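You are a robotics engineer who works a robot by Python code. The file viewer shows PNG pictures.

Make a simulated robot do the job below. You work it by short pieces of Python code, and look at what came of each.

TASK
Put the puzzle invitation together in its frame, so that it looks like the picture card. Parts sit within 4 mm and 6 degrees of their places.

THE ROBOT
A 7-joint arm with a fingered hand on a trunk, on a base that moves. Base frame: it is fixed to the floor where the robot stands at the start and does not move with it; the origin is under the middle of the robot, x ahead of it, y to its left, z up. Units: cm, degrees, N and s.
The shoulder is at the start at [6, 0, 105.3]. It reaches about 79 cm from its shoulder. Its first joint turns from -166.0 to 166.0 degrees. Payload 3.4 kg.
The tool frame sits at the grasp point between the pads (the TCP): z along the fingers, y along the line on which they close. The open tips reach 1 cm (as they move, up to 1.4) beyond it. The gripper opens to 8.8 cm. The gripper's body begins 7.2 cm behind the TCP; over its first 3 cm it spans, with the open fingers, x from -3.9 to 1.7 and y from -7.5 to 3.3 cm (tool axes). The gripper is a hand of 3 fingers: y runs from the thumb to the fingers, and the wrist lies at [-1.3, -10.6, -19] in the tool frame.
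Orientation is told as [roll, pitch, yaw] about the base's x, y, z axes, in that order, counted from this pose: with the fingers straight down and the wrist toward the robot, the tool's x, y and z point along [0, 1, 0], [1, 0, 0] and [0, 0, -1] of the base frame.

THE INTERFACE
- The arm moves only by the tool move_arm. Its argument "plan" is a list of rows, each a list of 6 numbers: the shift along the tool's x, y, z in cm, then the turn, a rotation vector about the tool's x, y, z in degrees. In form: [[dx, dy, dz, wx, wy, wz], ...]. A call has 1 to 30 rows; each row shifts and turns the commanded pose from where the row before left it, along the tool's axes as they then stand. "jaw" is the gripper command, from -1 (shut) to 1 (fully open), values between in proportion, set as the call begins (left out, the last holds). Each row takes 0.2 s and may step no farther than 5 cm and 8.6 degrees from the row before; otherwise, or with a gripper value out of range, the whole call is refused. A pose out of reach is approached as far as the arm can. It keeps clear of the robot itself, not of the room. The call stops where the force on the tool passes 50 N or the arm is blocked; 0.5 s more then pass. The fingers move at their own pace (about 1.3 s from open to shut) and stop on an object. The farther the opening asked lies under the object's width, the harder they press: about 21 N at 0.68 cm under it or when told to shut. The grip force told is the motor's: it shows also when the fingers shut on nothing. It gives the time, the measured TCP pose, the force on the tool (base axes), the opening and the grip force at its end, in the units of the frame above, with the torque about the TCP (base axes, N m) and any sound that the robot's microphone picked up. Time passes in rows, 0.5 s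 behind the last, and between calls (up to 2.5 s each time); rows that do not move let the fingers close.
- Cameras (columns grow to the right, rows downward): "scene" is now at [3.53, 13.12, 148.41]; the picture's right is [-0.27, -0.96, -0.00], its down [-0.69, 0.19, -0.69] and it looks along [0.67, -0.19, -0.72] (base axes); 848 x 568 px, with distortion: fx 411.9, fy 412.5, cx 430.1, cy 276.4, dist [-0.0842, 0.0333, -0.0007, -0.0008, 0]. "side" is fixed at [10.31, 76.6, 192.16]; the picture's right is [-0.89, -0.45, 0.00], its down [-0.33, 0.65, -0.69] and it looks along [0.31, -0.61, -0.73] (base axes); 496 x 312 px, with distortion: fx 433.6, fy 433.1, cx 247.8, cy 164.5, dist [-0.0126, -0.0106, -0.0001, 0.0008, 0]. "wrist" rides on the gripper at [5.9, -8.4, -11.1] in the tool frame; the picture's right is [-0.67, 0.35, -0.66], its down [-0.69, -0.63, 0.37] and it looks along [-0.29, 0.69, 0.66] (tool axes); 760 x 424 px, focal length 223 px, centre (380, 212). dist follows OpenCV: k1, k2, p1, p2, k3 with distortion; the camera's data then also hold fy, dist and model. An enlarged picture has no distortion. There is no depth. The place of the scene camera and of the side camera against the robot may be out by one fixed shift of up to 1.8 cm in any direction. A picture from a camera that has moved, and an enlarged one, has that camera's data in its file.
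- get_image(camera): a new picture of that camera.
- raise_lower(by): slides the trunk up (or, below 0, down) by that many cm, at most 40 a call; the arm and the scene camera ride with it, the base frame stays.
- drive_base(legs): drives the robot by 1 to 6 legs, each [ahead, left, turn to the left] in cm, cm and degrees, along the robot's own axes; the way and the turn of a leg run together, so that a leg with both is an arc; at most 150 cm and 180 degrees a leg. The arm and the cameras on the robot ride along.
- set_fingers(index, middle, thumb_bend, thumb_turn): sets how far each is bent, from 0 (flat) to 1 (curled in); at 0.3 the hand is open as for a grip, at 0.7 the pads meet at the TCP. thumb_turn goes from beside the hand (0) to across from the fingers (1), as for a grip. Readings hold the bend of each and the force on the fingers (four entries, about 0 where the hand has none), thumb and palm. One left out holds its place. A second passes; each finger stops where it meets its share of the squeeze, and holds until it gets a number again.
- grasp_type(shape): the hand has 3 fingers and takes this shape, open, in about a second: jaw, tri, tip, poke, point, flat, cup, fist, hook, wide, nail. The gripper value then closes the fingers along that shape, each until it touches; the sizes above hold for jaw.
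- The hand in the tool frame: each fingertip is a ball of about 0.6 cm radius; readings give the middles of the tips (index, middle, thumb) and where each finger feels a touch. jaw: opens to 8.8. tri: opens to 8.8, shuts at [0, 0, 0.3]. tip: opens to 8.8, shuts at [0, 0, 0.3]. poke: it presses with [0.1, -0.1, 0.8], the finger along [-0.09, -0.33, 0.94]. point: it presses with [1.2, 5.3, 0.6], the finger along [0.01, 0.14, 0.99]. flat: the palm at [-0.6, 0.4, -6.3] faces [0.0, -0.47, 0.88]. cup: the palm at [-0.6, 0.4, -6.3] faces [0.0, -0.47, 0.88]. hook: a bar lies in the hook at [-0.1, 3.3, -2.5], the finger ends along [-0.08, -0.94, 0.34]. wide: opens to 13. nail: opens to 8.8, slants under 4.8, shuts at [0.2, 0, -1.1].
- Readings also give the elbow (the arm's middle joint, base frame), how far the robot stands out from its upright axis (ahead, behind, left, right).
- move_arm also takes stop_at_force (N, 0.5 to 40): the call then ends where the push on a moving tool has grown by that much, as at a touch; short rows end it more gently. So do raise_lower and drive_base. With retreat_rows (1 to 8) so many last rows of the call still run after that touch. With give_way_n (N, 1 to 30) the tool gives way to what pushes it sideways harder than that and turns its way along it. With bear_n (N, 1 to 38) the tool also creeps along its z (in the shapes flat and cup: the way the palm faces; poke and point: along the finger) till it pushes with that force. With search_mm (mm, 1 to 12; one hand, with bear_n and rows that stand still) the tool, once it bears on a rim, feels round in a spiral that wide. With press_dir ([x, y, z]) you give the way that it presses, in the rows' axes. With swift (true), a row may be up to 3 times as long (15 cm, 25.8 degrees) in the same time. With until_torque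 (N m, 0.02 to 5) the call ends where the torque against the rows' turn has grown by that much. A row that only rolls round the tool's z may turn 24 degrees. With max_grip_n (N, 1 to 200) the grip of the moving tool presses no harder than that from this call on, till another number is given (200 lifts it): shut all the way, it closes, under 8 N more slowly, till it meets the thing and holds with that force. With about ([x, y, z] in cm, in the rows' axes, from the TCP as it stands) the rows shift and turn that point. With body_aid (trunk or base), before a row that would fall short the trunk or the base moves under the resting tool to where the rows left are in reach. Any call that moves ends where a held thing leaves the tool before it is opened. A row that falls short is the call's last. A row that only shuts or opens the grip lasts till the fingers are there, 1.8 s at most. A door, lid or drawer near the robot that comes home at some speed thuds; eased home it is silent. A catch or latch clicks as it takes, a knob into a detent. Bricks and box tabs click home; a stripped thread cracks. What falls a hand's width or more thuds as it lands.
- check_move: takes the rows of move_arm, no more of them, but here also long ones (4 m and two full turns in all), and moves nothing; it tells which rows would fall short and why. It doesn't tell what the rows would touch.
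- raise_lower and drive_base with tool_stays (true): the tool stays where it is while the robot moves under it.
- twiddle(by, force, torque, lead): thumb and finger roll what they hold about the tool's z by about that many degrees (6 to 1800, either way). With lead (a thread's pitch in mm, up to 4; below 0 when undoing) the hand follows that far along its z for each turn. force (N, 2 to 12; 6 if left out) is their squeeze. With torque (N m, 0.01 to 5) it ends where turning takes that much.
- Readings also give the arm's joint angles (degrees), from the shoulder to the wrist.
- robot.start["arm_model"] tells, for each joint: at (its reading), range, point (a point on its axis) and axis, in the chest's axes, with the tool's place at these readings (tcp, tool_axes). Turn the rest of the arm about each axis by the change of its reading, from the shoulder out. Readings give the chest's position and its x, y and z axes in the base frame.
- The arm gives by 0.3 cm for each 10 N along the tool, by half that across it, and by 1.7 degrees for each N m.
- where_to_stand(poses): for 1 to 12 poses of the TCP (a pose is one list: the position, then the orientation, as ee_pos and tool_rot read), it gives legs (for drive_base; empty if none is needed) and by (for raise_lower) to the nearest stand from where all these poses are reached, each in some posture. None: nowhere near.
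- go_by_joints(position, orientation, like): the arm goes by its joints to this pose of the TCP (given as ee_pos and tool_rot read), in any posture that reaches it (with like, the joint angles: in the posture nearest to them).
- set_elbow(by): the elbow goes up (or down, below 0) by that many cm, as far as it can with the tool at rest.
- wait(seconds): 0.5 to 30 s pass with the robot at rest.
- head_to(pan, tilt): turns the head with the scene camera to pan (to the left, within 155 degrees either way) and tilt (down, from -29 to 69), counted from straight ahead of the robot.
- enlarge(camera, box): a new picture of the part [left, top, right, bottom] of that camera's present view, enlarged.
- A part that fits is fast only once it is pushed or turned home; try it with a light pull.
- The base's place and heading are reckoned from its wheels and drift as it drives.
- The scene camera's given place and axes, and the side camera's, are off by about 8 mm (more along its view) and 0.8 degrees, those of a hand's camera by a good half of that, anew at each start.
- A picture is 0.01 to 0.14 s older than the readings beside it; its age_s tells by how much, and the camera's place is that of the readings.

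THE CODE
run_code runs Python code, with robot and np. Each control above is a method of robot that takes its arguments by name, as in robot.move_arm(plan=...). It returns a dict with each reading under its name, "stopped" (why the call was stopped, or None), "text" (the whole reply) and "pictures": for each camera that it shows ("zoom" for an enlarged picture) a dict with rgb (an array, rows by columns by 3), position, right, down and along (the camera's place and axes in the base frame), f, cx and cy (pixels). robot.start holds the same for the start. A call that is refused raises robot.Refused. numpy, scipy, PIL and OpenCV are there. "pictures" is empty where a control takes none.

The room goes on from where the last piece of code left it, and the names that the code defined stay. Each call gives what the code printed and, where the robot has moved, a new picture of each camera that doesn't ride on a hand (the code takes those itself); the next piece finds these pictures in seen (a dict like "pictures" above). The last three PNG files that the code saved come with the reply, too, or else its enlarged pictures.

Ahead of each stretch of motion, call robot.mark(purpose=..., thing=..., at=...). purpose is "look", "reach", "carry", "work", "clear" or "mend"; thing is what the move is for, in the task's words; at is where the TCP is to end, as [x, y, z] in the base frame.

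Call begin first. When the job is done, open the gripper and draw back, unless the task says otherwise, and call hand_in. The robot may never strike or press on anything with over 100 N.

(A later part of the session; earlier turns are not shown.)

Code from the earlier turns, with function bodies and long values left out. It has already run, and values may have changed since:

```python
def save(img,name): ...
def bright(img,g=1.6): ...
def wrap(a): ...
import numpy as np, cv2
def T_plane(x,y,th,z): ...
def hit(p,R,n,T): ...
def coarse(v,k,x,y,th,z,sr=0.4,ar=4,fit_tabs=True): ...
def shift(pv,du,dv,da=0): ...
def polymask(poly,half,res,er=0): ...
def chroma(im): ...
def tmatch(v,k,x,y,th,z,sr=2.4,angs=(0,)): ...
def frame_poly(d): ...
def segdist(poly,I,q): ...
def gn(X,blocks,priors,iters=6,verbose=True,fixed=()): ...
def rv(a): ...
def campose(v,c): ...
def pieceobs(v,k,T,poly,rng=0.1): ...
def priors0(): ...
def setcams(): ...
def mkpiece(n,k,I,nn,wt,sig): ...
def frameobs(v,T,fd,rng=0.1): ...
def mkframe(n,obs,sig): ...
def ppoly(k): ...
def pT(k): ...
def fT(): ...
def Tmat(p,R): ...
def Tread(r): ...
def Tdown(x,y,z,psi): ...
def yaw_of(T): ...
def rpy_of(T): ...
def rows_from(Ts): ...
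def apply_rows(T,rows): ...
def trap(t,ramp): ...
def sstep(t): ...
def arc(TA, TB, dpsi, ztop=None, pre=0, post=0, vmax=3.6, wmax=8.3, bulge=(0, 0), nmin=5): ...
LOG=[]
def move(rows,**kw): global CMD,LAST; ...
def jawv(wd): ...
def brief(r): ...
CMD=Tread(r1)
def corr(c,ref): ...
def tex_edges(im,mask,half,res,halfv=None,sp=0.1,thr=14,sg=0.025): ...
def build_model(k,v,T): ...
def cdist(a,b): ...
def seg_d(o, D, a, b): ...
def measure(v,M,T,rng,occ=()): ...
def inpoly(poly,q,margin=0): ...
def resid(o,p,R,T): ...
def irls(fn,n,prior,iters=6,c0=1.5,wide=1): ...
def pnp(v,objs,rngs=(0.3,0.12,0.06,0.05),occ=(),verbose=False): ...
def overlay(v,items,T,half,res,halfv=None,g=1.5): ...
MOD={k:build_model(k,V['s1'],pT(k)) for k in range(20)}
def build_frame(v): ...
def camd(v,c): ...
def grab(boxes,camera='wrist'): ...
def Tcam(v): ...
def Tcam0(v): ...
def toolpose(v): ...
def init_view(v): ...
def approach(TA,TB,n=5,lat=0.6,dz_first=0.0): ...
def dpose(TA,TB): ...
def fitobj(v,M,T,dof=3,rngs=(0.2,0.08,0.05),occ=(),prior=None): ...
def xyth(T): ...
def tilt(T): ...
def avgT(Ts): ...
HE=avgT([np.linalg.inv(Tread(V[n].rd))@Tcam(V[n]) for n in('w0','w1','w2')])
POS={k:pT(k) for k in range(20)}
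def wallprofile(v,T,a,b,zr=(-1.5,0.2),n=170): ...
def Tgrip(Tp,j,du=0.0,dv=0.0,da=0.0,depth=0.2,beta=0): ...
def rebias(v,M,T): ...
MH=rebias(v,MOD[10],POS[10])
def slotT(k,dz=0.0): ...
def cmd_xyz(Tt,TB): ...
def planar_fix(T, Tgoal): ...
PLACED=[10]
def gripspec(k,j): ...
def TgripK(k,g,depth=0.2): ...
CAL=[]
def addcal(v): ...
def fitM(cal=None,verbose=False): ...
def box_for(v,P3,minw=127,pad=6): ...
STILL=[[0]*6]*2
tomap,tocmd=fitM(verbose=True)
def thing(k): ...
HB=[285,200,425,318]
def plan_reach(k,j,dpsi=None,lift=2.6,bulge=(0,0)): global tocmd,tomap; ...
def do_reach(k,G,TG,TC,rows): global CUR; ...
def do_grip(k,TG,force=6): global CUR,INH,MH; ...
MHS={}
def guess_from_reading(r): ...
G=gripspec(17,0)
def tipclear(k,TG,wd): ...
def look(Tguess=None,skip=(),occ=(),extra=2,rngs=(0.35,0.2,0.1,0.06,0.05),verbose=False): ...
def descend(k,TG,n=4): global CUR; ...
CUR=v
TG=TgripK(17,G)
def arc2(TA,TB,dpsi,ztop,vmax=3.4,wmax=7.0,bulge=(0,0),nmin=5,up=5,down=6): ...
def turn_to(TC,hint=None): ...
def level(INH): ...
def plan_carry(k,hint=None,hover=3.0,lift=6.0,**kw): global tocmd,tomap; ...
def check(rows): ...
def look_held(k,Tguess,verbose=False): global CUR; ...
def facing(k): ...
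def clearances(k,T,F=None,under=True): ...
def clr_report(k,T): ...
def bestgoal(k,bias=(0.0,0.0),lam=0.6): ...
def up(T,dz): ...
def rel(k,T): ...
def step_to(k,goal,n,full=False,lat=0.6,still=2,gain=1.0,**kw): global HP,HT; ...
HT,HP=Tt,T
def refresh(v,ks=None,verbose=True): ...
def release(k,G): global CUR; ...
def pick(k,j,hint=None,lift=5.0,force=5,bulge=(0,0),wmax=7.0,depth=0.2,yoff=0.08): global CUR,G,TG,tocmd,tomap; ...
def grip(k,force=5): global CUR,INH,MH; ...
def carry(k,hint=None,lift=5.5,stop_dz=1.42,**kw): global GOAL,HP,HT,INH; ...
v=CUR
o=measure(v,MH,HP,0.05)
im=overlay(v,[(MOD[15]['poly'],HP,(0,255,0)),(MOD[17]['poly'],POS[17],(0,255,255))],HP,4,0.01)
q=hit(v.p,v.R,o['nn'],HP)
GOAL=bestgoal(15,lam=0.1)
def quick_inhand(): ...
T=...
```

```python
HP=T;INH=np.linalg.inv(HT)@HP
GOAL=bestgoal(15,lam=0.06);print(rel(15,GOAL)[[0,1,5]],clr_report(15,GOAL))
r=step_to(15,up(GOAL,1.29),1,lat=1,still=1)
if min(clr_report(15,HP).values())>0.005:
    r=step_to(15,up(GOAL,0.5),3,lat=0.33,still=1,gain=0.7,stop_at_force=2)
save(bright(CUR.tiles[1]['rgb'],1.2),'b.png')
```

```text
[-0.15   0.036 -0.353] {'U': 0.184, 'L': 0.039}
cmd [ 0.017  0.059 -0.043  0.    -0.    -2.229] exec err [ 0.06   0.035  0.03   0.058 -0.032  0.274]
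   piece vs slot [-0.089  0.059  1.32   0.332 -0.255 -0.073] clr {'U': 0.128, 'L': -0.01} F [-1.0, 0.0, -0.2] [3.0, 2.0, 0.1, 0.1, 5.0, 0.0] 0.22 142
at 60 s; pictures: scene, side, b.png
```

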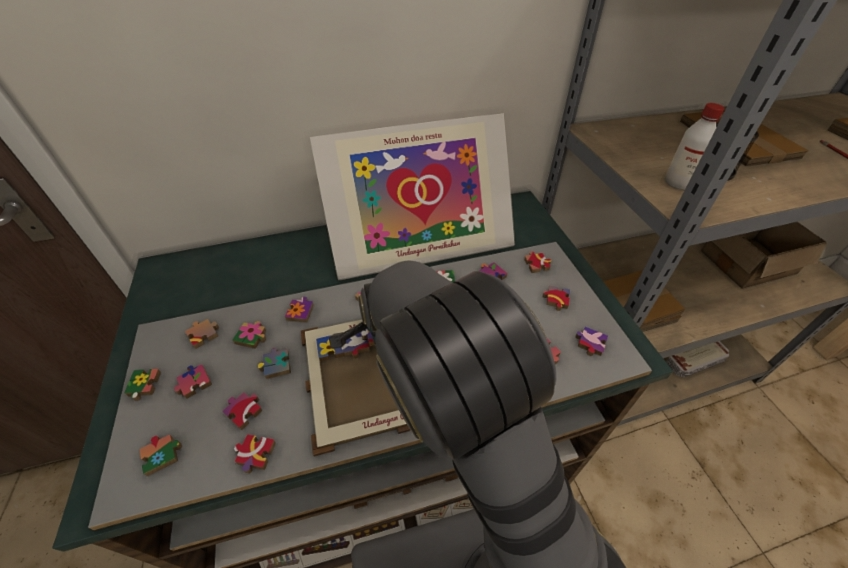

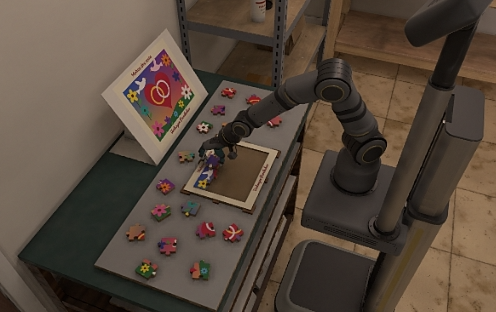

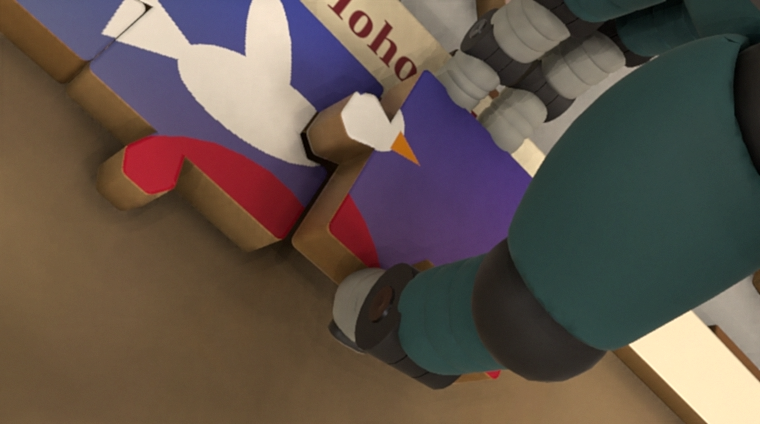

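```python
r=step_to(15,up(GOAL,0.5),4,lat=0.25,still=1,gain=0.8,stop_at_force=2)
print(r['stopped'])
save(bright(CUR.tiles[1]['rgb'],1.2),'b.png')
```

```text
cmd [-0.047 -0.029 -0.82  -0.    -0.    -0.279] exec err [-0.045  0.034  0.024 -0.063  0.074 -0.167]
   piece vs slot [-0.183  0.069  0.527  0.263 -0.309 -0.663] clr {'U': 0.198, 'L': 0.014} F [-0.2, 0.4, -0.3] [3.1, 2.1, 0.1, 0.0, 4.9, 0.1] 0.24 143
None
at 61 s; pictures: scene, side, b.png
```

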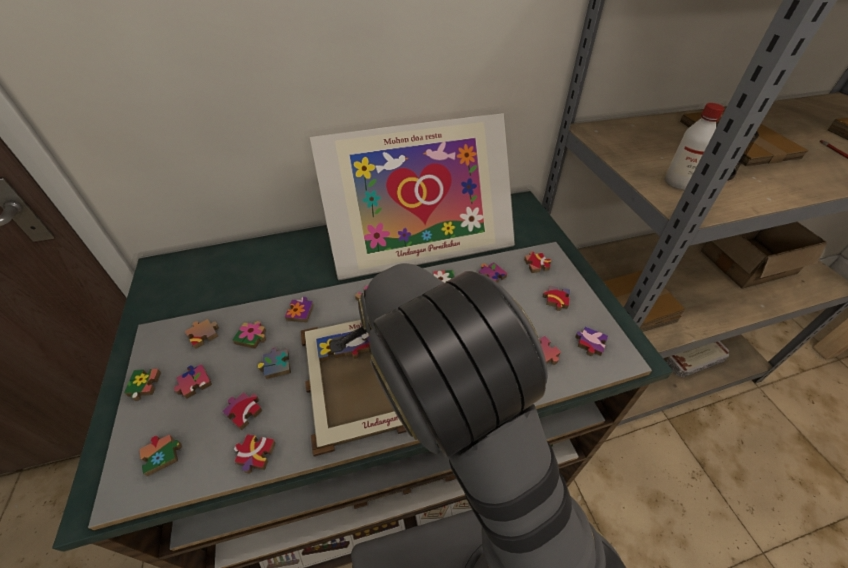

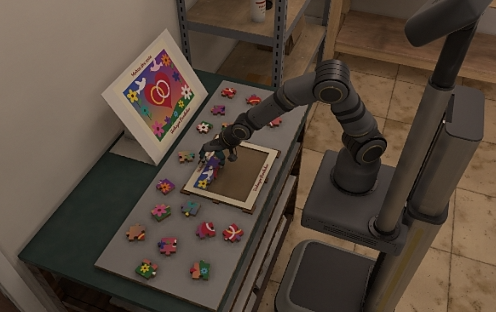

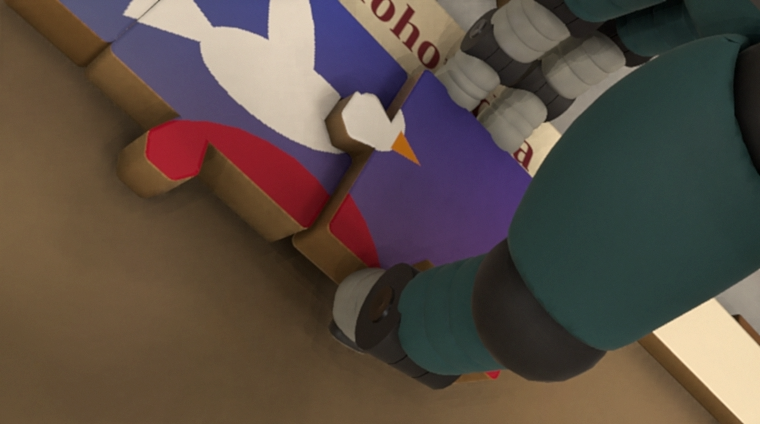

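```python
r=step_to(15,slotT(15,0.47)@T_plane(0.06,0.03,0,0),2,lat=1,still=1)
refresh(CUR);print(clr_report(15,HP))
save(bright(CUR.tiles[1]['rgb'],1.2),'b.png')
```

```text
cmd [ 0.23  -0.019 -0.057 -0.     0.     0.663] exec err [-0.035 -0.     0.046 -0.05  -0.032 -0.236]
   piece vs slot [ 0.01   0.034  0.52   0.119 -0.214 -0.118] clr {'U': 0.028, 'L': -0.104} F [0.3, 1.0, 0.7] [2.9, 2.0, 0.0, 0.0, 5.1, 0.0] 0.22 141
   update 10 [-0.018  0.04  -0.045] -> [-0.016  0.036 -0.497] 360 0.51
   update 17 [-0.106  0.049 -0.872] -> [-0.038  0.052  0.318] 391 0.27
{'U': 0.028, 'L': -0.006}
at 62 s; pictures: scene, side, b.png
```

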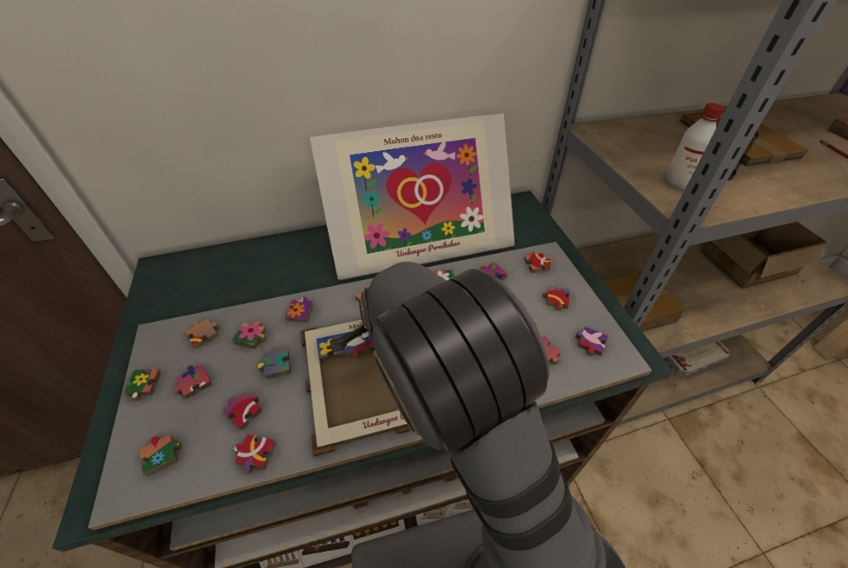

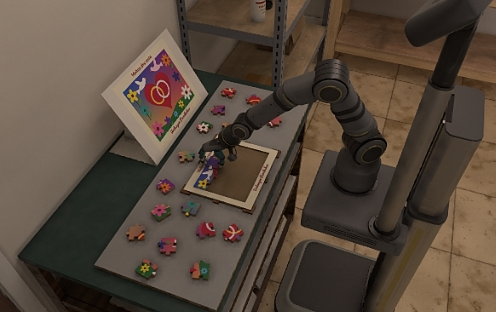

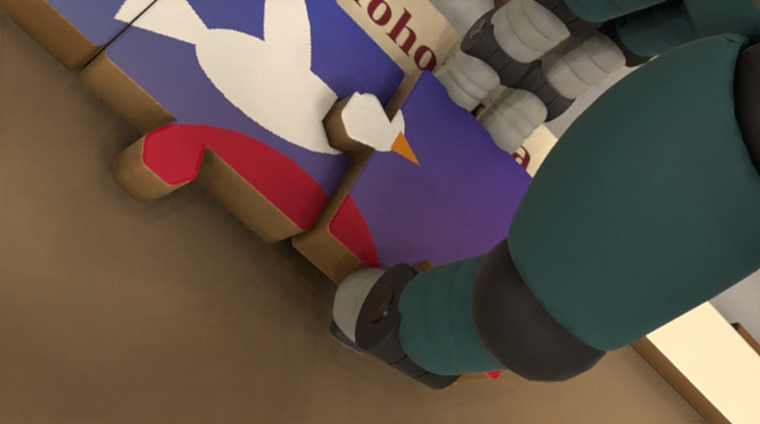

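```python
def grip(k,force=6):
    global CUR,MH,INH,HOLD
    Tt=toolpose(CUR);e=dpose(TG,Tt)
    if e[2]>0.07 or e[2]<-0.09 or np.abs(e[:2]).max()>0.2:
        TB=Tt.copy();TB[:3,3]-=e[:3]*0.85;move(approach(Tt,TB,1));CUR=look(TB,skip=(k,));print('trimmed, err',dpose(TG,toolpose(CUR)))
    T,info=fitobj(CUR,MOD[k],POS[k],3);POS[k]=T;MH=rebias(CUR,MOD[k],T);MHS[k]=MH
    r=move([[0]*6],jaw=-1,max_grip_n=force);print('width',r['width'],r['finger forces'],'touch',r.get('touch'))
    ff=r['finger forces'];HOLD=float(min(force,round((ff[0]+ff[1]+ff[4])/2-0.15,1)))
    v=look(toolpose(CUR),skip=(k,));CUR=v;Tt=toolpose(v)
    T,info=fitobj(v,MH,POS[k],6,(0.4,0.2,0.08,0.05),prior=[1,1,0.3,3,3,8]);INH=np.linalg.inv(Tt)@T
    print('grip moved piece (tool axes)',Tt[:3,:3].T@dpose(POS[k],T)[:3],dpose(POS[k],T)[3:],info['n'],info['med'],'tcp over top',round(Tt[2,3]-T[2,3],3))
    return info['med']<0.7 and tilt(T)<4 and r['finger forces'][4]>force*0.5
def carry(k,hint=None,lift=5.5,stop_dz=1.42,**kw):
    global HT,HP,GOAL,INH
    TB,TC,rows,dpsi=plan_carry(k,hint,hover=3.3,lift=lift,**kw);print('carry rows',len(rows),'turn',round(dpsi))
    if not check(rows+[[0,0,3,0,0,0]]): return False
    robot.mark(purpose='carry',thing=thing(k),at=[float(x) for x in tocmd(slotT(k,0.6)@np.linalg.inv(INH))[:3,3]])
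    r=move(rows,max_grip_n=HOLD);print(r['joint angles'],r['elbow'],r['finger forces'],r['trunk travel left (down, up)'])
    if r['stopped']: return False
    v,HT,HP,info=look_held(k,TB);addcal(v);print('hover err',dpose(TB,HT),'slip',dpose(HT@INH,HP),info['n'],info['med'])
    if info['med']>0.7 or tilt(HP)>6: return False
    INH=np.linalg.inv(HT)@HP;refresh(v)
    GOAL=bestgoal(k,lam=0.1);print('goal',rel(k,GOAL)[[0,1,5]],clr_report(k,GOAL))
    r=step_to(k,up(GOAL,stop_dz),4,full=True,still=1,stop_at_force=3);return not r['stopped']
print(rel(15,HP));ok=release(15,G)
save(bright(CUR.tiles[1]['rgb'],1.2),'a.png')
if ok: ok=pick(19,0,force=6.5);save(bright(CUR.tiles[1]['rgb'],1.2),'b.png')
```

```text
[ 0.01   0.034  0.52   0.119 -0.214 -0.118]
released 15 [-0.009  0.014  0.016  0.262  0.395 -0.299] 157 0.37 fingers [0.1, 0.1, 0.0, 0.1, 0.0, 0.1] []
   update 17 [-0.038  0.052  0.318] -> [-0.018  0.049  0.717] 451 0.32
SEATED [ 0.014  0.004 -0.171] {'U': 0.027, 'L': 0.009}
pick 19 FT rows 18 turn -47 tip room [(5.91, 16), (7.28, 16), (4.34, 18)]
every row is in reach
[22.0, 17.1, -23.3, 121.5, 43.2, 7.6, -39.1] [31.44, -25.28, 129.28] [0.1, 1.2, -0.1] [-52.6, 6.4]
hover err [ 0.107 -0.091 -0.003 -0.118  0.035 -0.105]
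piece [ 0.     0.013 -0.104] 408 0.35
grip pose err [-0.065 -0.028  0.16  -0.14   0.077 -0.012] [0.0, 0.0, 0.1, 0.0, 0.0, 0.1]
trimmed, err [ 0.004 -0.03  -0.083 -0.123  0.03   0.006]
width 4.93 [4.1, 2.3, 0.0, 0.1, 6.3, 0.1] touch [[0.53, 2.61, 0.34], [-0.85, 2.59, 0.4], [-0.04, -2.71, 0.34]]
grip moved piece (tool axes) [-0.024  0.126 -0.003] [-0.04   0.045  0.333] 356 0.11 tcp over top 0.077
at 71 s; pictures: scene, side, a.png, b.png
```

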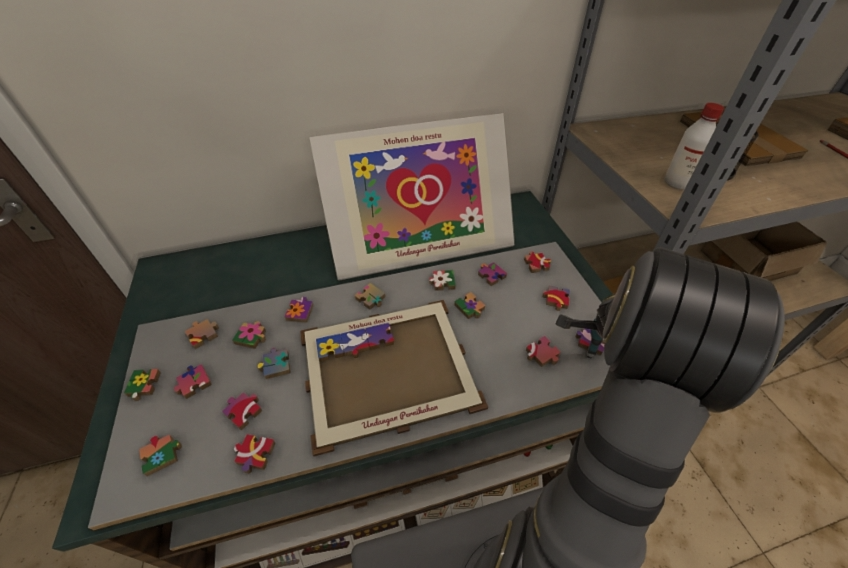

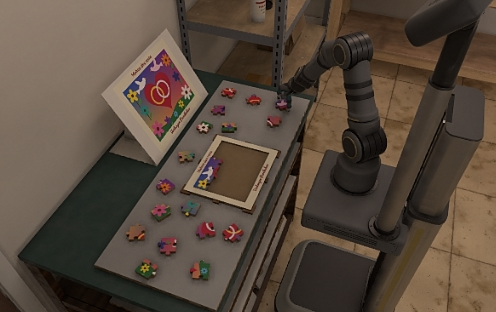

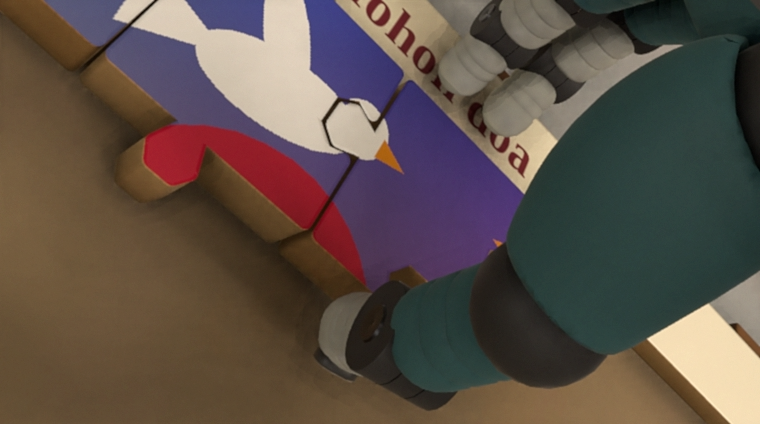

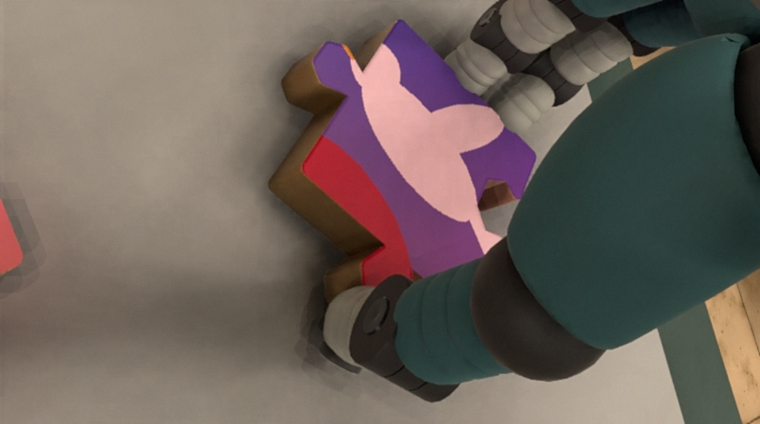

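```python
tomap,tocmd=fitM(CAL,verbose=True)
ALL=[]
_look=look
def look(*a,**kw):
    v=_look(*a,**kw);ALL.append((len(LOG),v.cmd.copy(),toolpose(v),np.array(v.rd['joint angles']),v.rd['time']));return v
print(HOLD)
ok=carry(19);save(bright(CUR.tiles[1]['rgb'],1.2),'b.png')
```

```text
fitM [-0.172  0.035 -0.056  0.103 -0.027  0.139  0.077  0.018  0.     0.006  0.092  0.007  0.051]
[[ 0.123  0.004 -0.251  0.153  0.052 -0.09 ]
 [ 0.002  0.033 -0.012  0.003 -0.054 -0.099]
 [-0.056 -0.003 -0.003  0.034  0.036 -0.099]
 [-0.047  0.004  0.     0.025  0.02  -0.109]
 [-0.042  0.051  0.06  -0.049  0.087 -0.12 ]
 [-0.164  0.019  0.006 -0.156  0.028 -0.047]
 [ 0.018 -0.037 -0.015  0.043 -0.216 -0.241]
 [ 0.042 -0.023 -0.051 -0.047 -0.217 -0.379]
 [-0.045 -0.012  0.058  0.165 -0.101 -0.027]
 [ 0.084  0.084 -0.021  0.029  0.03   0.057]
 [ 0.041  0.067  0.14   0.089  0.081  0.182]
 [-0.086 -0.111 -0.101 -0.028 -0.049 -0.026]
 [ 0.078 -0.031 -0.036 -0.039  0.004 -0.121]
 [ 0.016 -0.056  0.128 -0.178  0.081 -0.133]]
6.2
carry rows 16 turn 45
every row is in reach
[-22.3, 15.4, -19.7, 121.5, 21.3, 7.5, -16.2] [31.26, -17.06, 129.75] [3.3, 2.3, 0.1, 0.0, 5.5, 0.0] [-52.6, 6.4]
hover err [ 0.021 -0.036  0.027  0.002  0.058  0.028] slip [-0.048  0.015  0.01  -1.013 -0.488 -0.144] 352 0.25
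   update 15 [ 0.014  0.004 -0.171] -> [ 0.025 -0.004  0.139] 294 0.54
goal [ 0.007 -0.008 -0.224] {'U': 0.031, 'L': 0.033}
cmd [ 0.035  0.013 -1.92   1.011  0.428 -0.107] exec err [-0.105 -0.075  0.045 -0.435 -0.047  0.154]
   piece vs slot [-0.112 -0.068  1.471 -0.434  0.033 -0.071] clr {'U': 0.157, 'L': -0.11} F [-0.2, -0.4, 0.1] [3.4, 2.3, 0.0, 0.0, 5.5, 0.0] 0.22 354
at 75 s; pictures: scene, side, b.png
```

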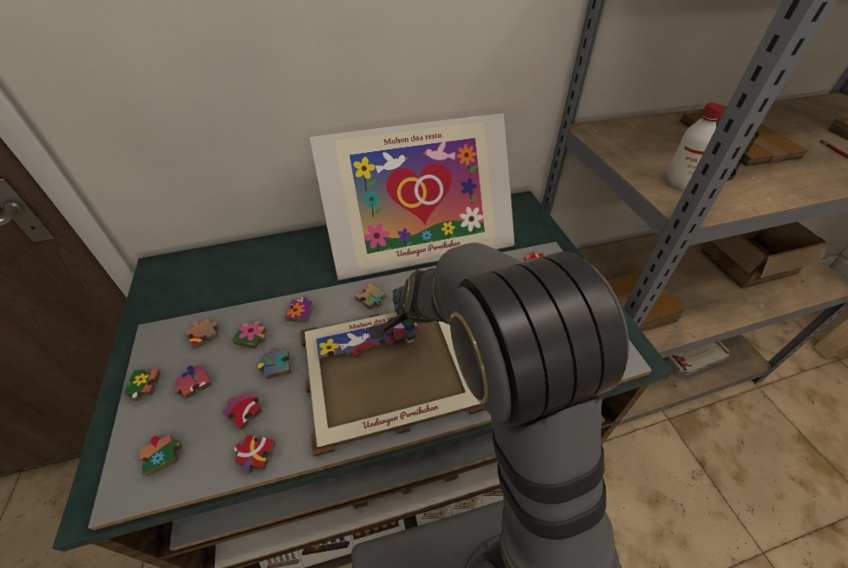

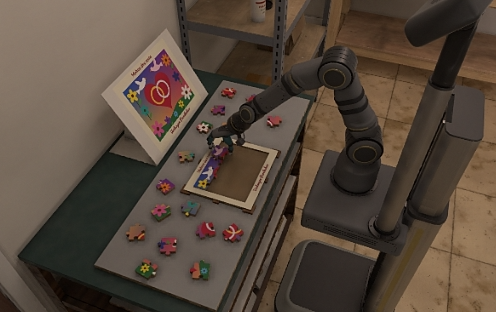

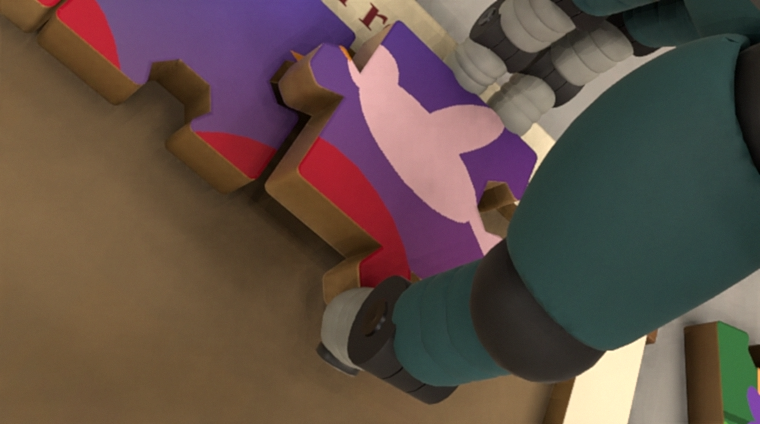

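```python
T0_=HT.copy()
for i in range(3):
    LAST=robot.wait(seconds=0.5);v,HT,HP,info=look_held(19,HT);print(LAST['time'],dpose(T0_,HT),rel(19,HP),LAST['joint angles'],LAST['chest position'])
save(bright(CUR.tiles[1]['rgb'],1.2),'b.png')
```

```text
75.9 [ 0.01   0.018  0.003  0.017 -0.03  -0.01 ] [-0.1   -0.051  1.474 -0.418  0.01  -0.083] [-14.0, 17.7, -11.4, 121.9, 24.8, 4.4, -20.5] [15.59, -21.44, 105.3]
76.5 [ 0.012  0.017  0.009  0.019 -0.034 -0.014] [-0.097 -0.053  1.479 -0.419  0.003 -0.087] [-14.1, 17.7, -11.4, 121.9, 24.8, 4.4, -20.5] [15.59, -21.44, 105.3]
77.0 [ 0.011  0.017  0.007  0.018 -0.031 -0.015] [-0.099 -0.052  1.478 -0.416  0.008 -0.087] [-14.1, 17.7, -11.4, 121.9, 24.8, 4.4, -20.5] [15.59, -21.44, 105.3]
at 77 s; pictures: scene, side, b.png
```

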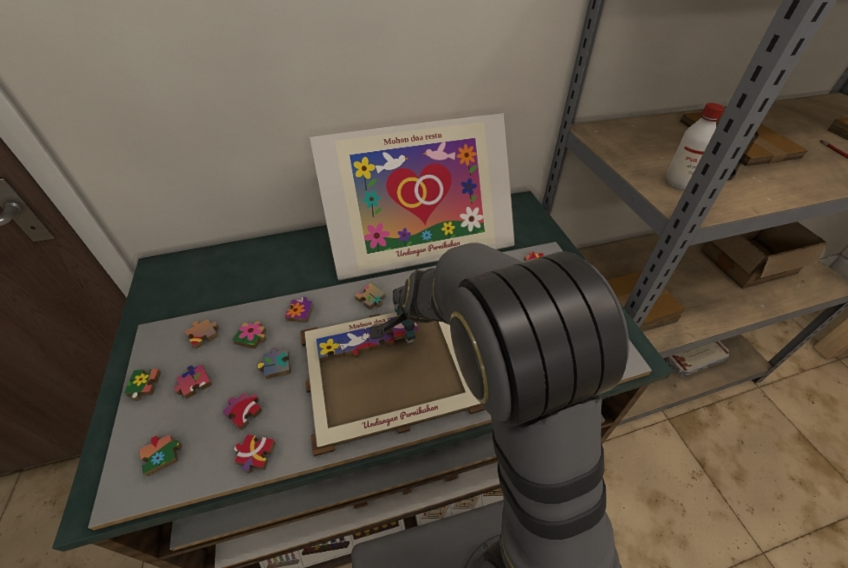

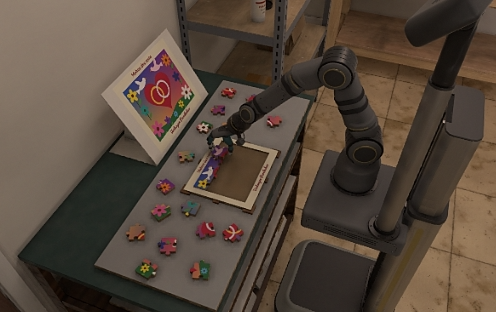

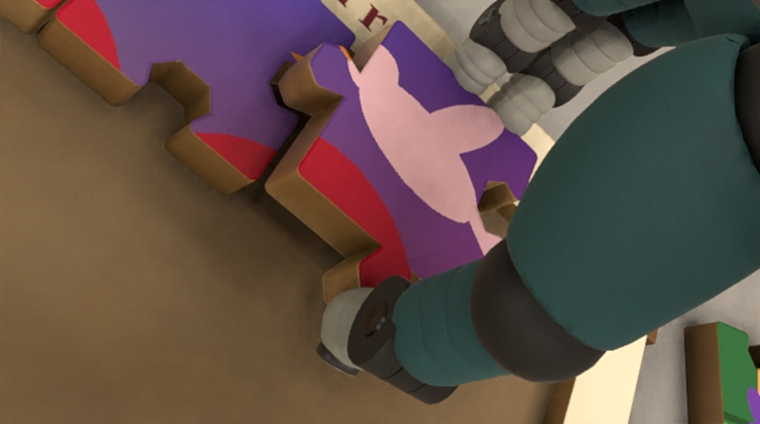

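```python
def insert(k,deep,tries=4,need=0.008):
    # trim just above the neighbours, then go in
    global GOAL
    for i in range(tries):
        c=min(clr_report(k,HP).values());cg=min(clr_report(k,GOAL).values());z=rel(k,HP)[2]
        if c>min(need,cg-0.012) and z<1.5: break
        r=step_to(k,up(GOAL,max(1.29,z-0.14) if z>1.3 else z),1,lat=1,still=1,gain=0.9)
    else:
        if min(clr_report(k,HP).values())<-0.005: print('not lined up');return False
    g=up(GOAL,deep);g=T_plane(*xyth(g)[:2],xyth(HP)[2],g[2,3]) if abs(wrap(xyth(g)[2]-xyth(HP)[2]))<0.35 else g
    r=step_to(k,g,3,lat=0.34,still=1,gain=0.6,stop_at_force=2)
    e=rel(k,HP);return (not r['stopped']) and e[2]<deep+0.14 and tilt(HP)<1.5
ok=insert(19,0.48);print(ok)
save(bright(CUR.tiles[1]['rgb'],1.2),'b.png')
```

```text
cmd [ 0.09   0.058 -0.14   0.    -0.    -0.138] exec err [-0.02  -0.013 -0.081 -0.012  0.016  0.149]
   piece vs slot [ 0.002 -0.062  1.267  0.255  0.625  1.065] clr {'U': 0.017, 'L': -0.061} F [0.0, 0.5, -0.8] [3.6, 1.9, 0.1, 0.0, 5.7, 0.0] 0.22 353
cmd [ 0.007  0.052 -0.     0.    -0.    -1.291] exec err [ 0.098  0.072  0.022  0.465 -0.146 -0.224]
   piece vs slot [ 0.136  0.092  1.278  0.781  0.118 -1.649] clr {'U': -0.15, 'L': -0.172} F [-0.2, 0.4, -0.1] [3.8, 1.7, 0.1, 0.0, 5.6, 0.0] 0.21 355
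cmd [-0.097 -0.124 -0.    -0.     0.     1.424] exec err [-0.004  0.036 -0.091 -0.099 -0.04  -0.178]
   piece vs slot [ 0.022  0.023  1.187  0.676  0.09  -0.413] clr {'U': 0.011, 'L': -0.015} F [-0.1, 1.0, -0.5] [4.0, 1.8, 0.1, 0.0, 5.7, 0.0] 0.21 355
cmd [-0.007 -0.043 -0.    -0.     0.     0.189] exec err [-0.032  0.023  0.053  0.01  -0.    -0.072]
   piece vs slot [-0.019  0.009  1.241  0.686  0.099 -0.298] clr {'U': 0.057, 'L': 0.001} F [1.2, 0.6, 1.1] [4.0, 1.7, 0.0, 0.0, 5.7, 0.0] 0.2 354
cmd [ 0.019 -0.017 -0.761  0.     0.     0.   ] exec err [ 0.011 -0.027 -0.007 -0.038  0.014 -0.017]
   piece vs slot [-0.029 -0.001  0.499  0.026  0.705  0.625] clr {'U': 0.066, 'L': -0.048} F [0.1, 0.5, 0.3] [3.6, 3.0, 0.0, 0.1, 5.5, 0.0] 0.19 355
True
at 81 s; pictures: scene, side, b.png
```

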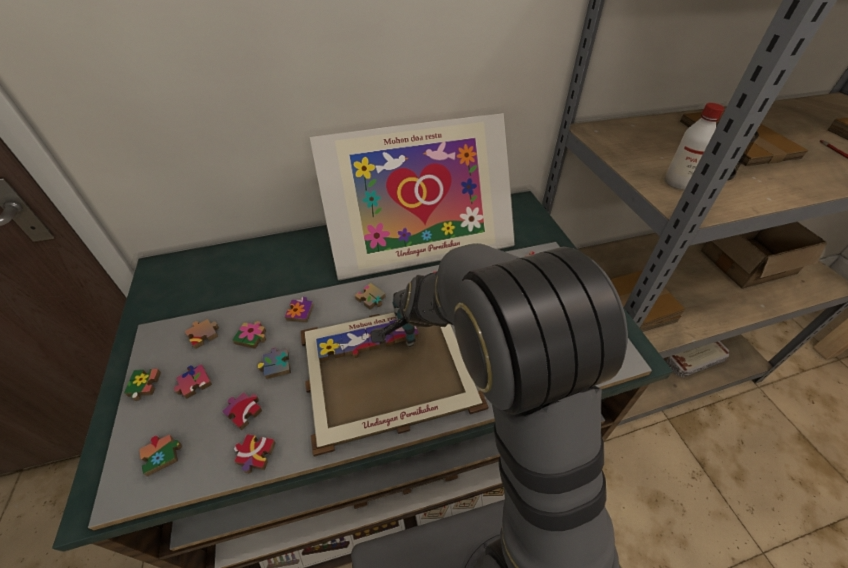

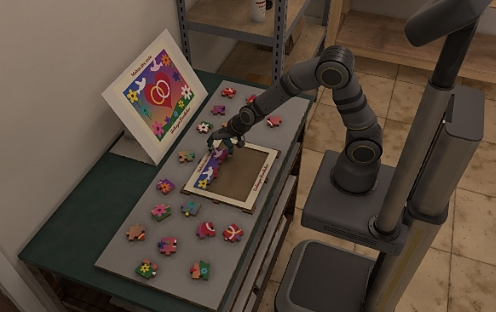

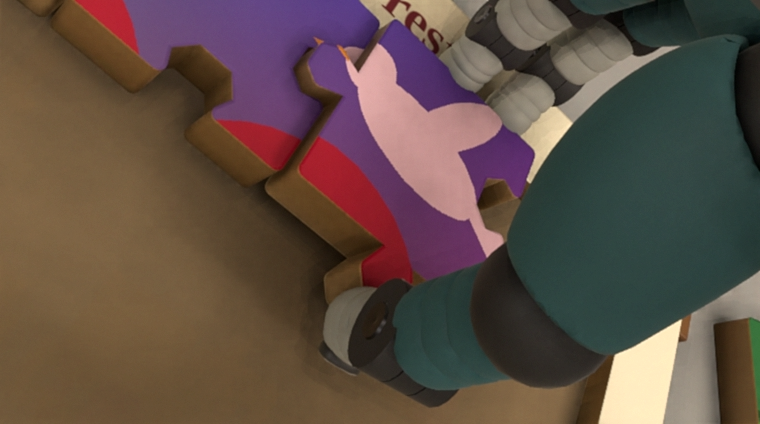

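```python
refresh(CUR);print(LAST.get('touch'))
ok=release(19,G)
for j in PLACED: print(j,rel(j,POS[j])[[0,1,5]])
save(bright(CUR.tiles[1]['rgb'],1.2),'a.png')
for a,b in zip(ALL[:-1],ALL[1:]):
    if b[0]>a[0]: print(b[4],'dq',b[3]-a[3],'err',dpose(a[2]@np.linalg.inv(a[1])@b[1],b[2]))
```

```text
update 15 [ 0.025 -0.004  0.139] -> [ 0.018 -0.008 -0.225] 294 0.5
[[0.6, 2.57, 0.36], [-1.02, 2.67, 0.54], [-0.01, -2.69, 0.22]]
released 19 [-0.067 -0.042  0.028 -0.221  0.005  0.18 ] 351 0.24 fingers [0.0, 0.7, 0.1, 0.0, 0.0, 0.1] []
   update 15 [ 0.018 -0.008 -0.225] -> [-0.004 -0.018 -0.792] 329 0.54
SEATED [-0.048 -0.053  0.261] {'U': 0.085, 'L': 0.0}
10 [-0.016  0.036 -0.497]
17 [-0.018  0.049  0.717]
15 [-0.004 -0.018 -0.792]
19 [-0.048 -0.053  0.261]
75.4 dq [ 8.2  2.3  8.3  0.4  3.5 -3.  -4.3] err [-0.105 -0.075  0.045 -0.435 -0.047  0.154]
77.5 dq [ 0.6  0.5  0.7 -0.1  0.2 -0.3 -0.1] err [-0.02  -0.013 -0.081 -0.012  0.016  0.149]
78.4 dq [-3.   0.2 -2.8 -0.1  0.3 -0.2  2. ] err [ 0.098  0.072  0.022  0.465 -0.146 -0.224]
79.2 dq [ 4.4 -0.2  4.2  0.3  0.  -0.3 -2.3] err [-0.004  0.036 -0.091 -0.099 -0.04  -0.178]
79.7 dq [ 0.1 -0.2  0.1  0.1  0.   0.1 -0.1] err [-0.032  0.023  0.053  0.01  -0.    -0.072]
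80.7 dq [ 2.7  1.2  2.8  0.   0.3 -1.5 -0.8] err [ 0.011 -0.027 -0.007 -0.038  0.014 -0.017]
81.8 dq [ 0.   0.   0.   0.1  0.  -0.1  0. ] err [-0.023  0.01  -0.024 -0.018 -0.043 -0.016]
at 82 s; pictures: scene, side, a.png
```

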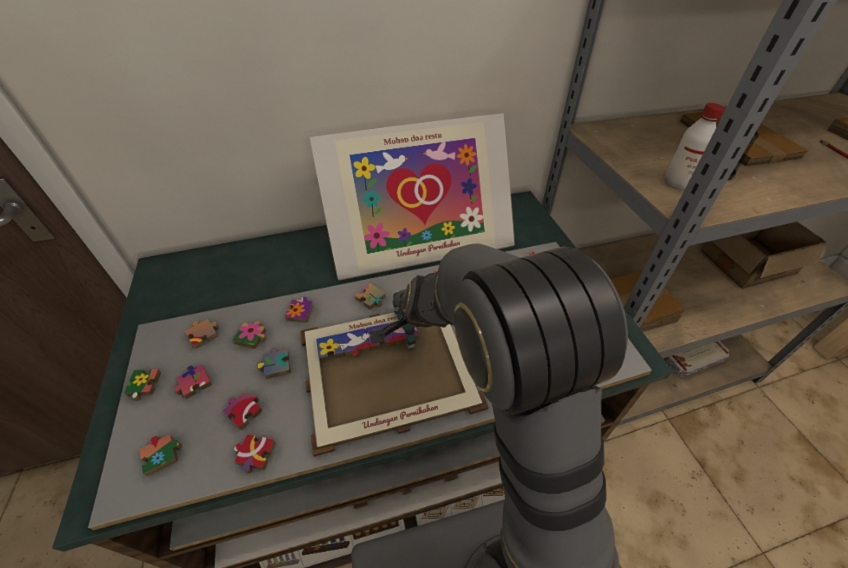

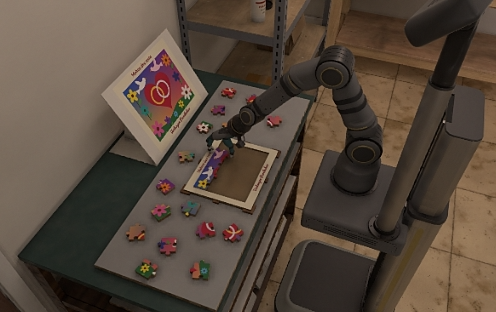

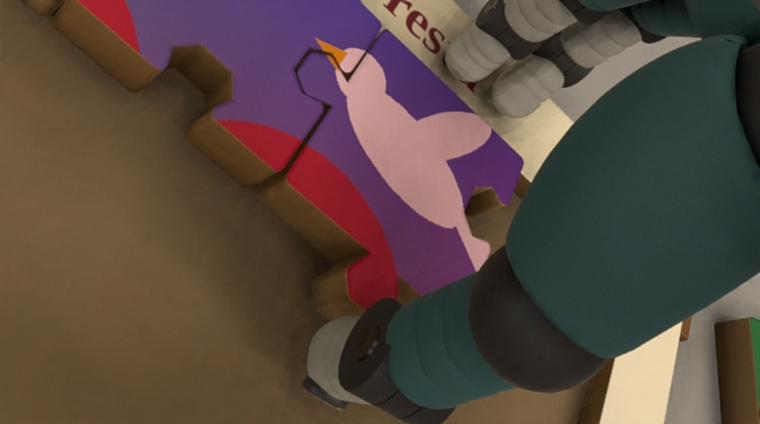

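```python
def pick(k,j,hint=None,lift=5.0,force=6,bulge=(0,0),wmax=7.0,depth=0.2,yoff=0.05):
    global tomap,tocmd,CUR,G,TG
    tomap,tocmd=fitM(CAL[-16:]);G=gripspec(k,j);G['du']+=yoff;TG=TgripK(k,G,depth);TH=up(TG,3.0);TC=tocmd(TH);dpsi=turn_to(TC,hint)
    rows=arc2(CMD,TC,dpsi,max(CMD[2,3]+lift,TC[2,3]+1),wmax=wmax,bulge=bulge,up=4)+STILL[:1]
    cl=tipclear(k,TG,G['wd']+1.4);print('pick',k,G['typ'],'rows',len(rows),'turn',round(dpsi),'tip room',cl)
    if min(c[0] for c in cl)<0.25: print('too tight');return False
    if not check(rows+[[0,0,3,0,0,0]]): return False
    robot.mark(purpose='reach',thing=thing(k),at=[float(x) for x in tocmd(TG)[:3,3]])
    r=move(rows,jaw=jawv(G['wd']+1.4));print(r['joint angles'],r['elbow'],r['force'],r['trunk travel left (down, up)'])
    if r['stopped']: return False
    v=look(TH,skip=(k,));CUR=v;addcal(v);print('hover err',dpose(TH,toolpose(v)))
    T,info=fitobj(v,MOD[k],POS[k],3)
    if T is None or info['n']<100 or info['med']>1: print('piece not found',info);return False
    print('piece',dpose(POS[k],T)[[0,1,5]],info['n'],info['med']);POS[k]=T;TG=TgripK(k,G,depth)
    Tt=toolpose(v);Tm=tomap(CMD);TB=TG.copy();TB[:3,3]+=0.5*np.clip(Tt[:3,3]-Tm[:3,3],-0.15,0.15);TB[2,3]-=0.06
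    r=move(approach(Tt,TB,5,lat=0.6)+STILL[:1],stop_at_force=4)
    CUR=look(TG,skip=(k,));print('grip pose err',dpose(TG,toolpose(CUR)),r['finger forces'])
    if r['stopped'] or max(r['finger forces'])>1: return False
    addcal(CUR);return grip(k,force)
def grip(k,force=6):
    global CUR,MH,INH,HOLD
    Tt=toolpose(CUR);e=dpose(TG,Tt)
    if e[2]>0.08 or e[2]<-0.1 or np.abs(e[:2]).max()>0.2:
        TB=Tt.copy();TB[:3,3]-=e[:3]*0.65;move(approach(Tt,TB,1));CUR=look(TB,skip=(k,));print('trimmed, err',dpose(TG,toolpose(CUR)))
    T,info=fitobj(CUR,MOD[k],POS[k],3);POS[k]=T;MH=rebias(CUR,MOD[k],T);MHS[k]=MH
    r=move([[0]*6],jaw=-1,max_grip_n=force);print('width',r['width'],r['finger forces'],'touch',r.get('touch'),r['bend'])
    HOLD=force
    v=look(toolpose(CUR),skip=(k,));CUR=v;Tt=toolpose(v)
    T,info=fitobj(v,MH,POS[k],6,(0.4,0.2,0.08,0.05),prior=[1,1,0.3,3,3,8]);INH=np.linalg.inv(Tt)@T
    print('grip moved piece (tool axes)',Tt[:3,:3].T@dpose(POS[k],T)[:3],dpose(POS[k],T)[3:],info['n'],info['med'],'tcp over top',round(Tt[2,3]-T[2,3],3))
    return info['med']<0.7 and tilt(T)<4 and r['finger forces'][4]>force*0.5
ok=pick(3,1);save(bright(CUR.tiles[1]['rgb'],1.2),'b.png')
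```

```text
pick 3 TF rows 12 turn -21 tip room [(8.86, 'f'), (8.33, 'f'), (1.5, 'f')]
every row is in reach
[-55.9, 61.3, -50.9, 64.9, 19.9, 42.4, 42.8] [35.71, -1.54, 115.67] [0.1, -0.4, -0.6] [-52.6, 6.4]
hover err [-0.146  0.059  0.01  -0.323  0.317  0.175]
piece [-0.01  -0.013 -0.05 ] 473 0.28
grip pose err [-0.005  0.008 -0.018 -0.097 -0.21  -0.357] [0.1, 0.0, 0.0, 0.0, 0.0, 0.1]
width 4.85 [3.1, 2.3, 0.0, 0.1, 4.5, 0.0] touch [[0.28, 2.96, 0.33], [-0.62, 2.71, 0.33], [0.03, -2.46, 0.28]] [0.46, 0.48, 0.48, 1.0]
grip moved piece (tool axes) [ 0.023  0.28  -0.004] [ 0.008 -0.034  0.604] 416 0.11 tcp over top 0.132
at 88 s; pictures: scene, side, b.png
```

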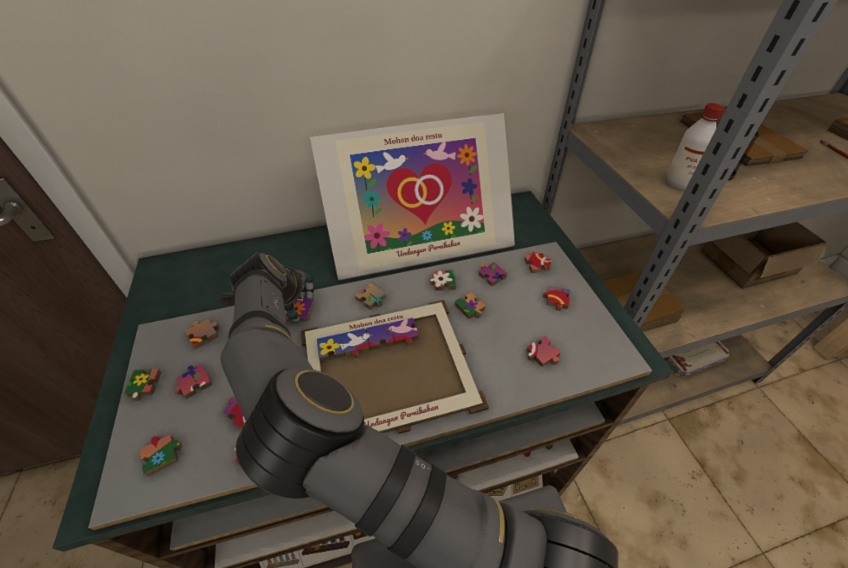

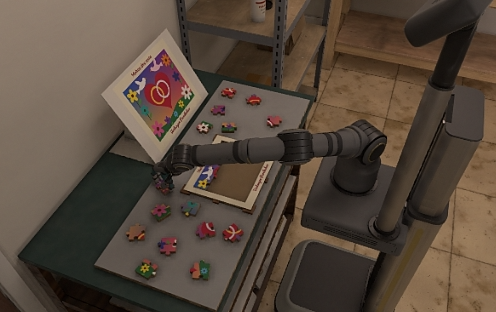

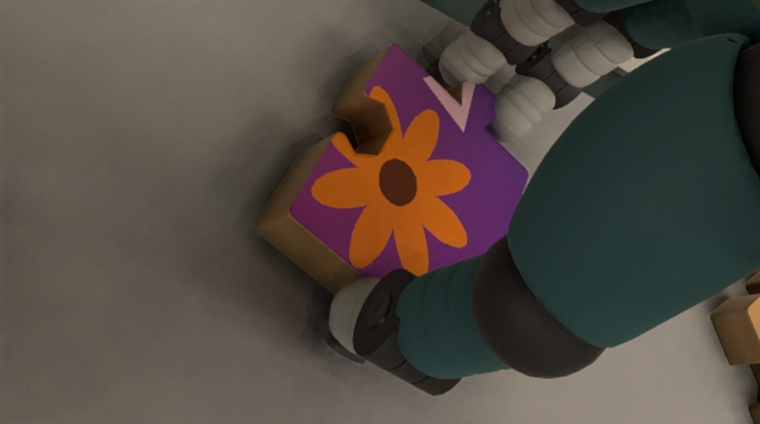

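```python
HT=toolpose(CUR);HP=HT@INH
try:
    r=robot.set_fingers()
except robot.Refused as e:
    print('refused',e);r=robot.set_fingers(thumb_turn=1.0)
LAST=r;print(r['text'])
T,info=quick_inhand();print(HT[:3,:3].T@dpose(HP,T)[:3],dpose(HP,T)[3:],info)
```

```text
refused name at least one of index, middle, thumb_bend, thumb_turn, and nothing else
time: 89.3
ee_pos: [75.19, 6.22, 86.8]
tool_rot: [0.0, -0.4, -16.0]
force: [0.0, -0.3, 0.1]
mean force: [0.09, -0.17, 0.28]
ft_torque: [-0.03, 0.01, 0.01]
width: 4.65
grip_force: 6.2
shape: fingers
bend: [0.46, 0.48, 0.5, 1.0]
finger forces: [3.5, 3.5, 0.0, 0.1, 5.2, 0.0]
fingertips: [[0.64, 3.16, 0.24], [-0.96, 2.98, 0.32], [0.01, -2.9, 0.14]]
touch: [[0.34, 2.99, 0.3], [-0.61, 2.83, 0.39], [0.01, -2.44, 0.19]]
joint angles: [-55.9, 64.4, -50.0, 65.9, 20.5, 38.6, 44.8]
elbow: [35.95, -0.88, 114.43]
trunk travel left (down, up): [-52.6, 6.4]
robot x, y, heading: [15.71, -21.1, 4.6]
stands out: [66.9, 27.9, 33.9, 27.3]
chest position: [15.56, -21.22, 105.46]
chest axes: [[0.9967, 0.0812, 0.0], [-0.0812, 0.9967, -0.0012], [-0.0001, 0.0012, 1.0]]
head pan, tilt: [-15.7, 46.1]
[ 0.055  0.039 -0.042] [-0.372  0.234 -1.309] {'n': 418, 'med': 0.09, 'sg': array([0.006, 0.006, 0.009, 0.063, 0.055, 0.029])}
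at 89 s; pictures: scene, side, 409_zoom.png
```

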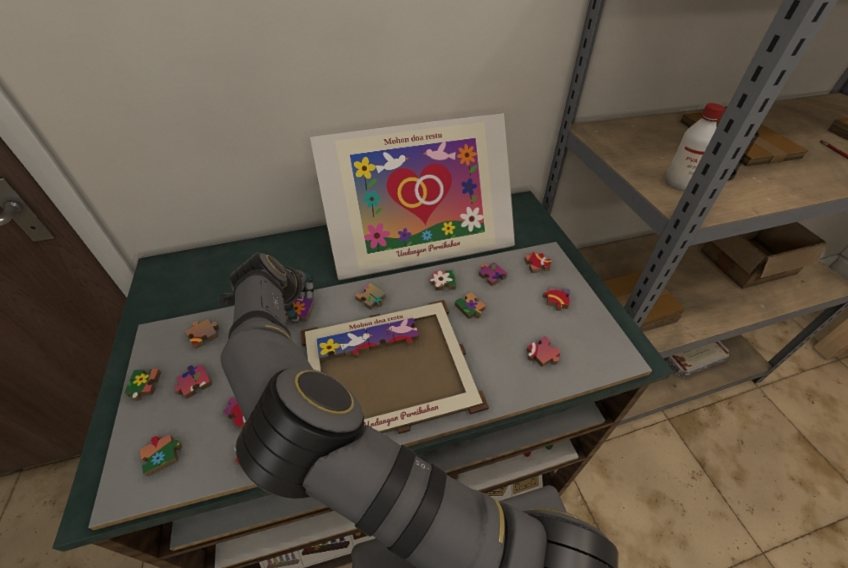

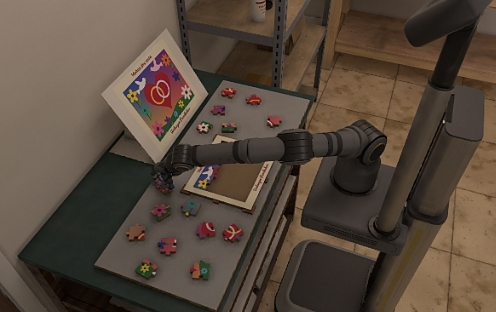

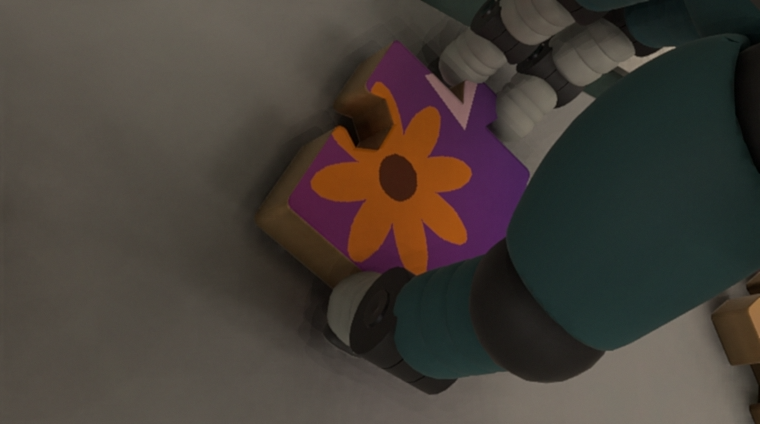

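```python
INH=np.linalg.inv(HT)@T
def carry(k,hint=None,lift=5.5,stop_dz=1.45,**kw):
    global HT,HP,GOAL,INH
    TB,TC,rows,dpsi=plan_carry(k,hint,hover=3.0,lift=lift,**kw);print('carry rows',len(rows),'turn',round(dpsi))
    if not check(rows+[[0,0,2.6,0,0,0]]): return False
    robot.mark(purpose='carry',thing=thing(k),at=[float(x) for x in tocmd(slotT(k,0.6)@np.linalg.inv(INH))[:3,3]])
    r=move(rows);print(r['joint angles'],r['elbow'],r['finger forces'],r['trunk travel left (down, up)'])
    if r['stopped']: return False
    v,HT,HP,info=look_held(k,TB);addcal(v);print('hover err',dpose(TB,HT),'slip',dpose(HT@INH,HP),info['n'],info['med'])
    if info['med']>0.7 or tilt(HP)>6: return False
    INH=np.linalg.inv(HT)@HP;refresh(v)
    GOAL=bestgoal(k,lam=0.1);print('goal',rel(k,GOAL)[[0,1,5]],clr_report(k,GOAL))
    r=step_to(k,up(GOAL,stop_dz),4,full=True,still=1,stop_at_force=3);return not r['stopped']
def step_to(k,goal,n,full=False,lat=0.6,still=1,gain=1.0,**kw):
    global HT,HP,INH
    Tt,T=HT,HP
    TB=(goal@np.linalg.inv(T) if full else planar_fix(T,goal))@Tt
    if gain!=1: TB[:2,3]=Tt[:2,3]+(TB[:2,3]-Tt[:2,3])*gain
    c=dpose(Tt,TB);INH=np.linalg.inv(Tt)@T;r=move(approach(Tt,TB,n,lat=lat)+[[0]*6]*still,**kw)
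    v,HT,HP,info=look_held(k,TB)
    print('cmd',c,'exec err',dpose(TB,HT),'slip',dpose(HT@INH,HP));print('   piece vs slot',rel(k,HP),'clr',clr_report(k,HP),'F',r['force'],[r['finger forces'][i] for i in(0,1,4)],info['med'],info['n'])
    return r
ok=carry(3);save(bright(CUR.tiles[1]['rgb'],1.2),'b.png');save(CUR.tiles[0]['rgb'],'a.png')
```

```text
carry rows 21 turn 112
every row is in reach
[23.3, 41.7, 14.3, 80.9, 28.6, 70.3, -115.6] [40.47, -26.6, 122.37] [3.6, 3.8, 0.0, 0.0, 4.8, 0.0] [-52.6, 6.4]
hover err [-0.002 -0.028  0.043  0.007 -0.242 -0.353] slip [ 0.104  0.022 -0.04  -0.059 -0.226  1.318] 326 0.16
goal [-0.025 -0.029  0.087] {'U': 0.069, 'L': 0.016, 'R': 0.015}
cmd [-0.12  -0.026 -1.552  0.048  0.469 -0.878] exec err [-0.028  0.038  0.004  0.08   0.137  0.38 ] slip [-0.002 -0.005  0.006  0.003  0.052  0.006]
   piece vs slot [-0.051  0.007  1.46   0.103  0.18   0.473] clr {'U': 0.084, 'L': -0.024, 'R': 0.039} F [0.1, 0.0, -0.5] [3.7, 3.8, 4.7] 0.17 331
at 96 s; pictures: scene, side, b.png, a.png
```

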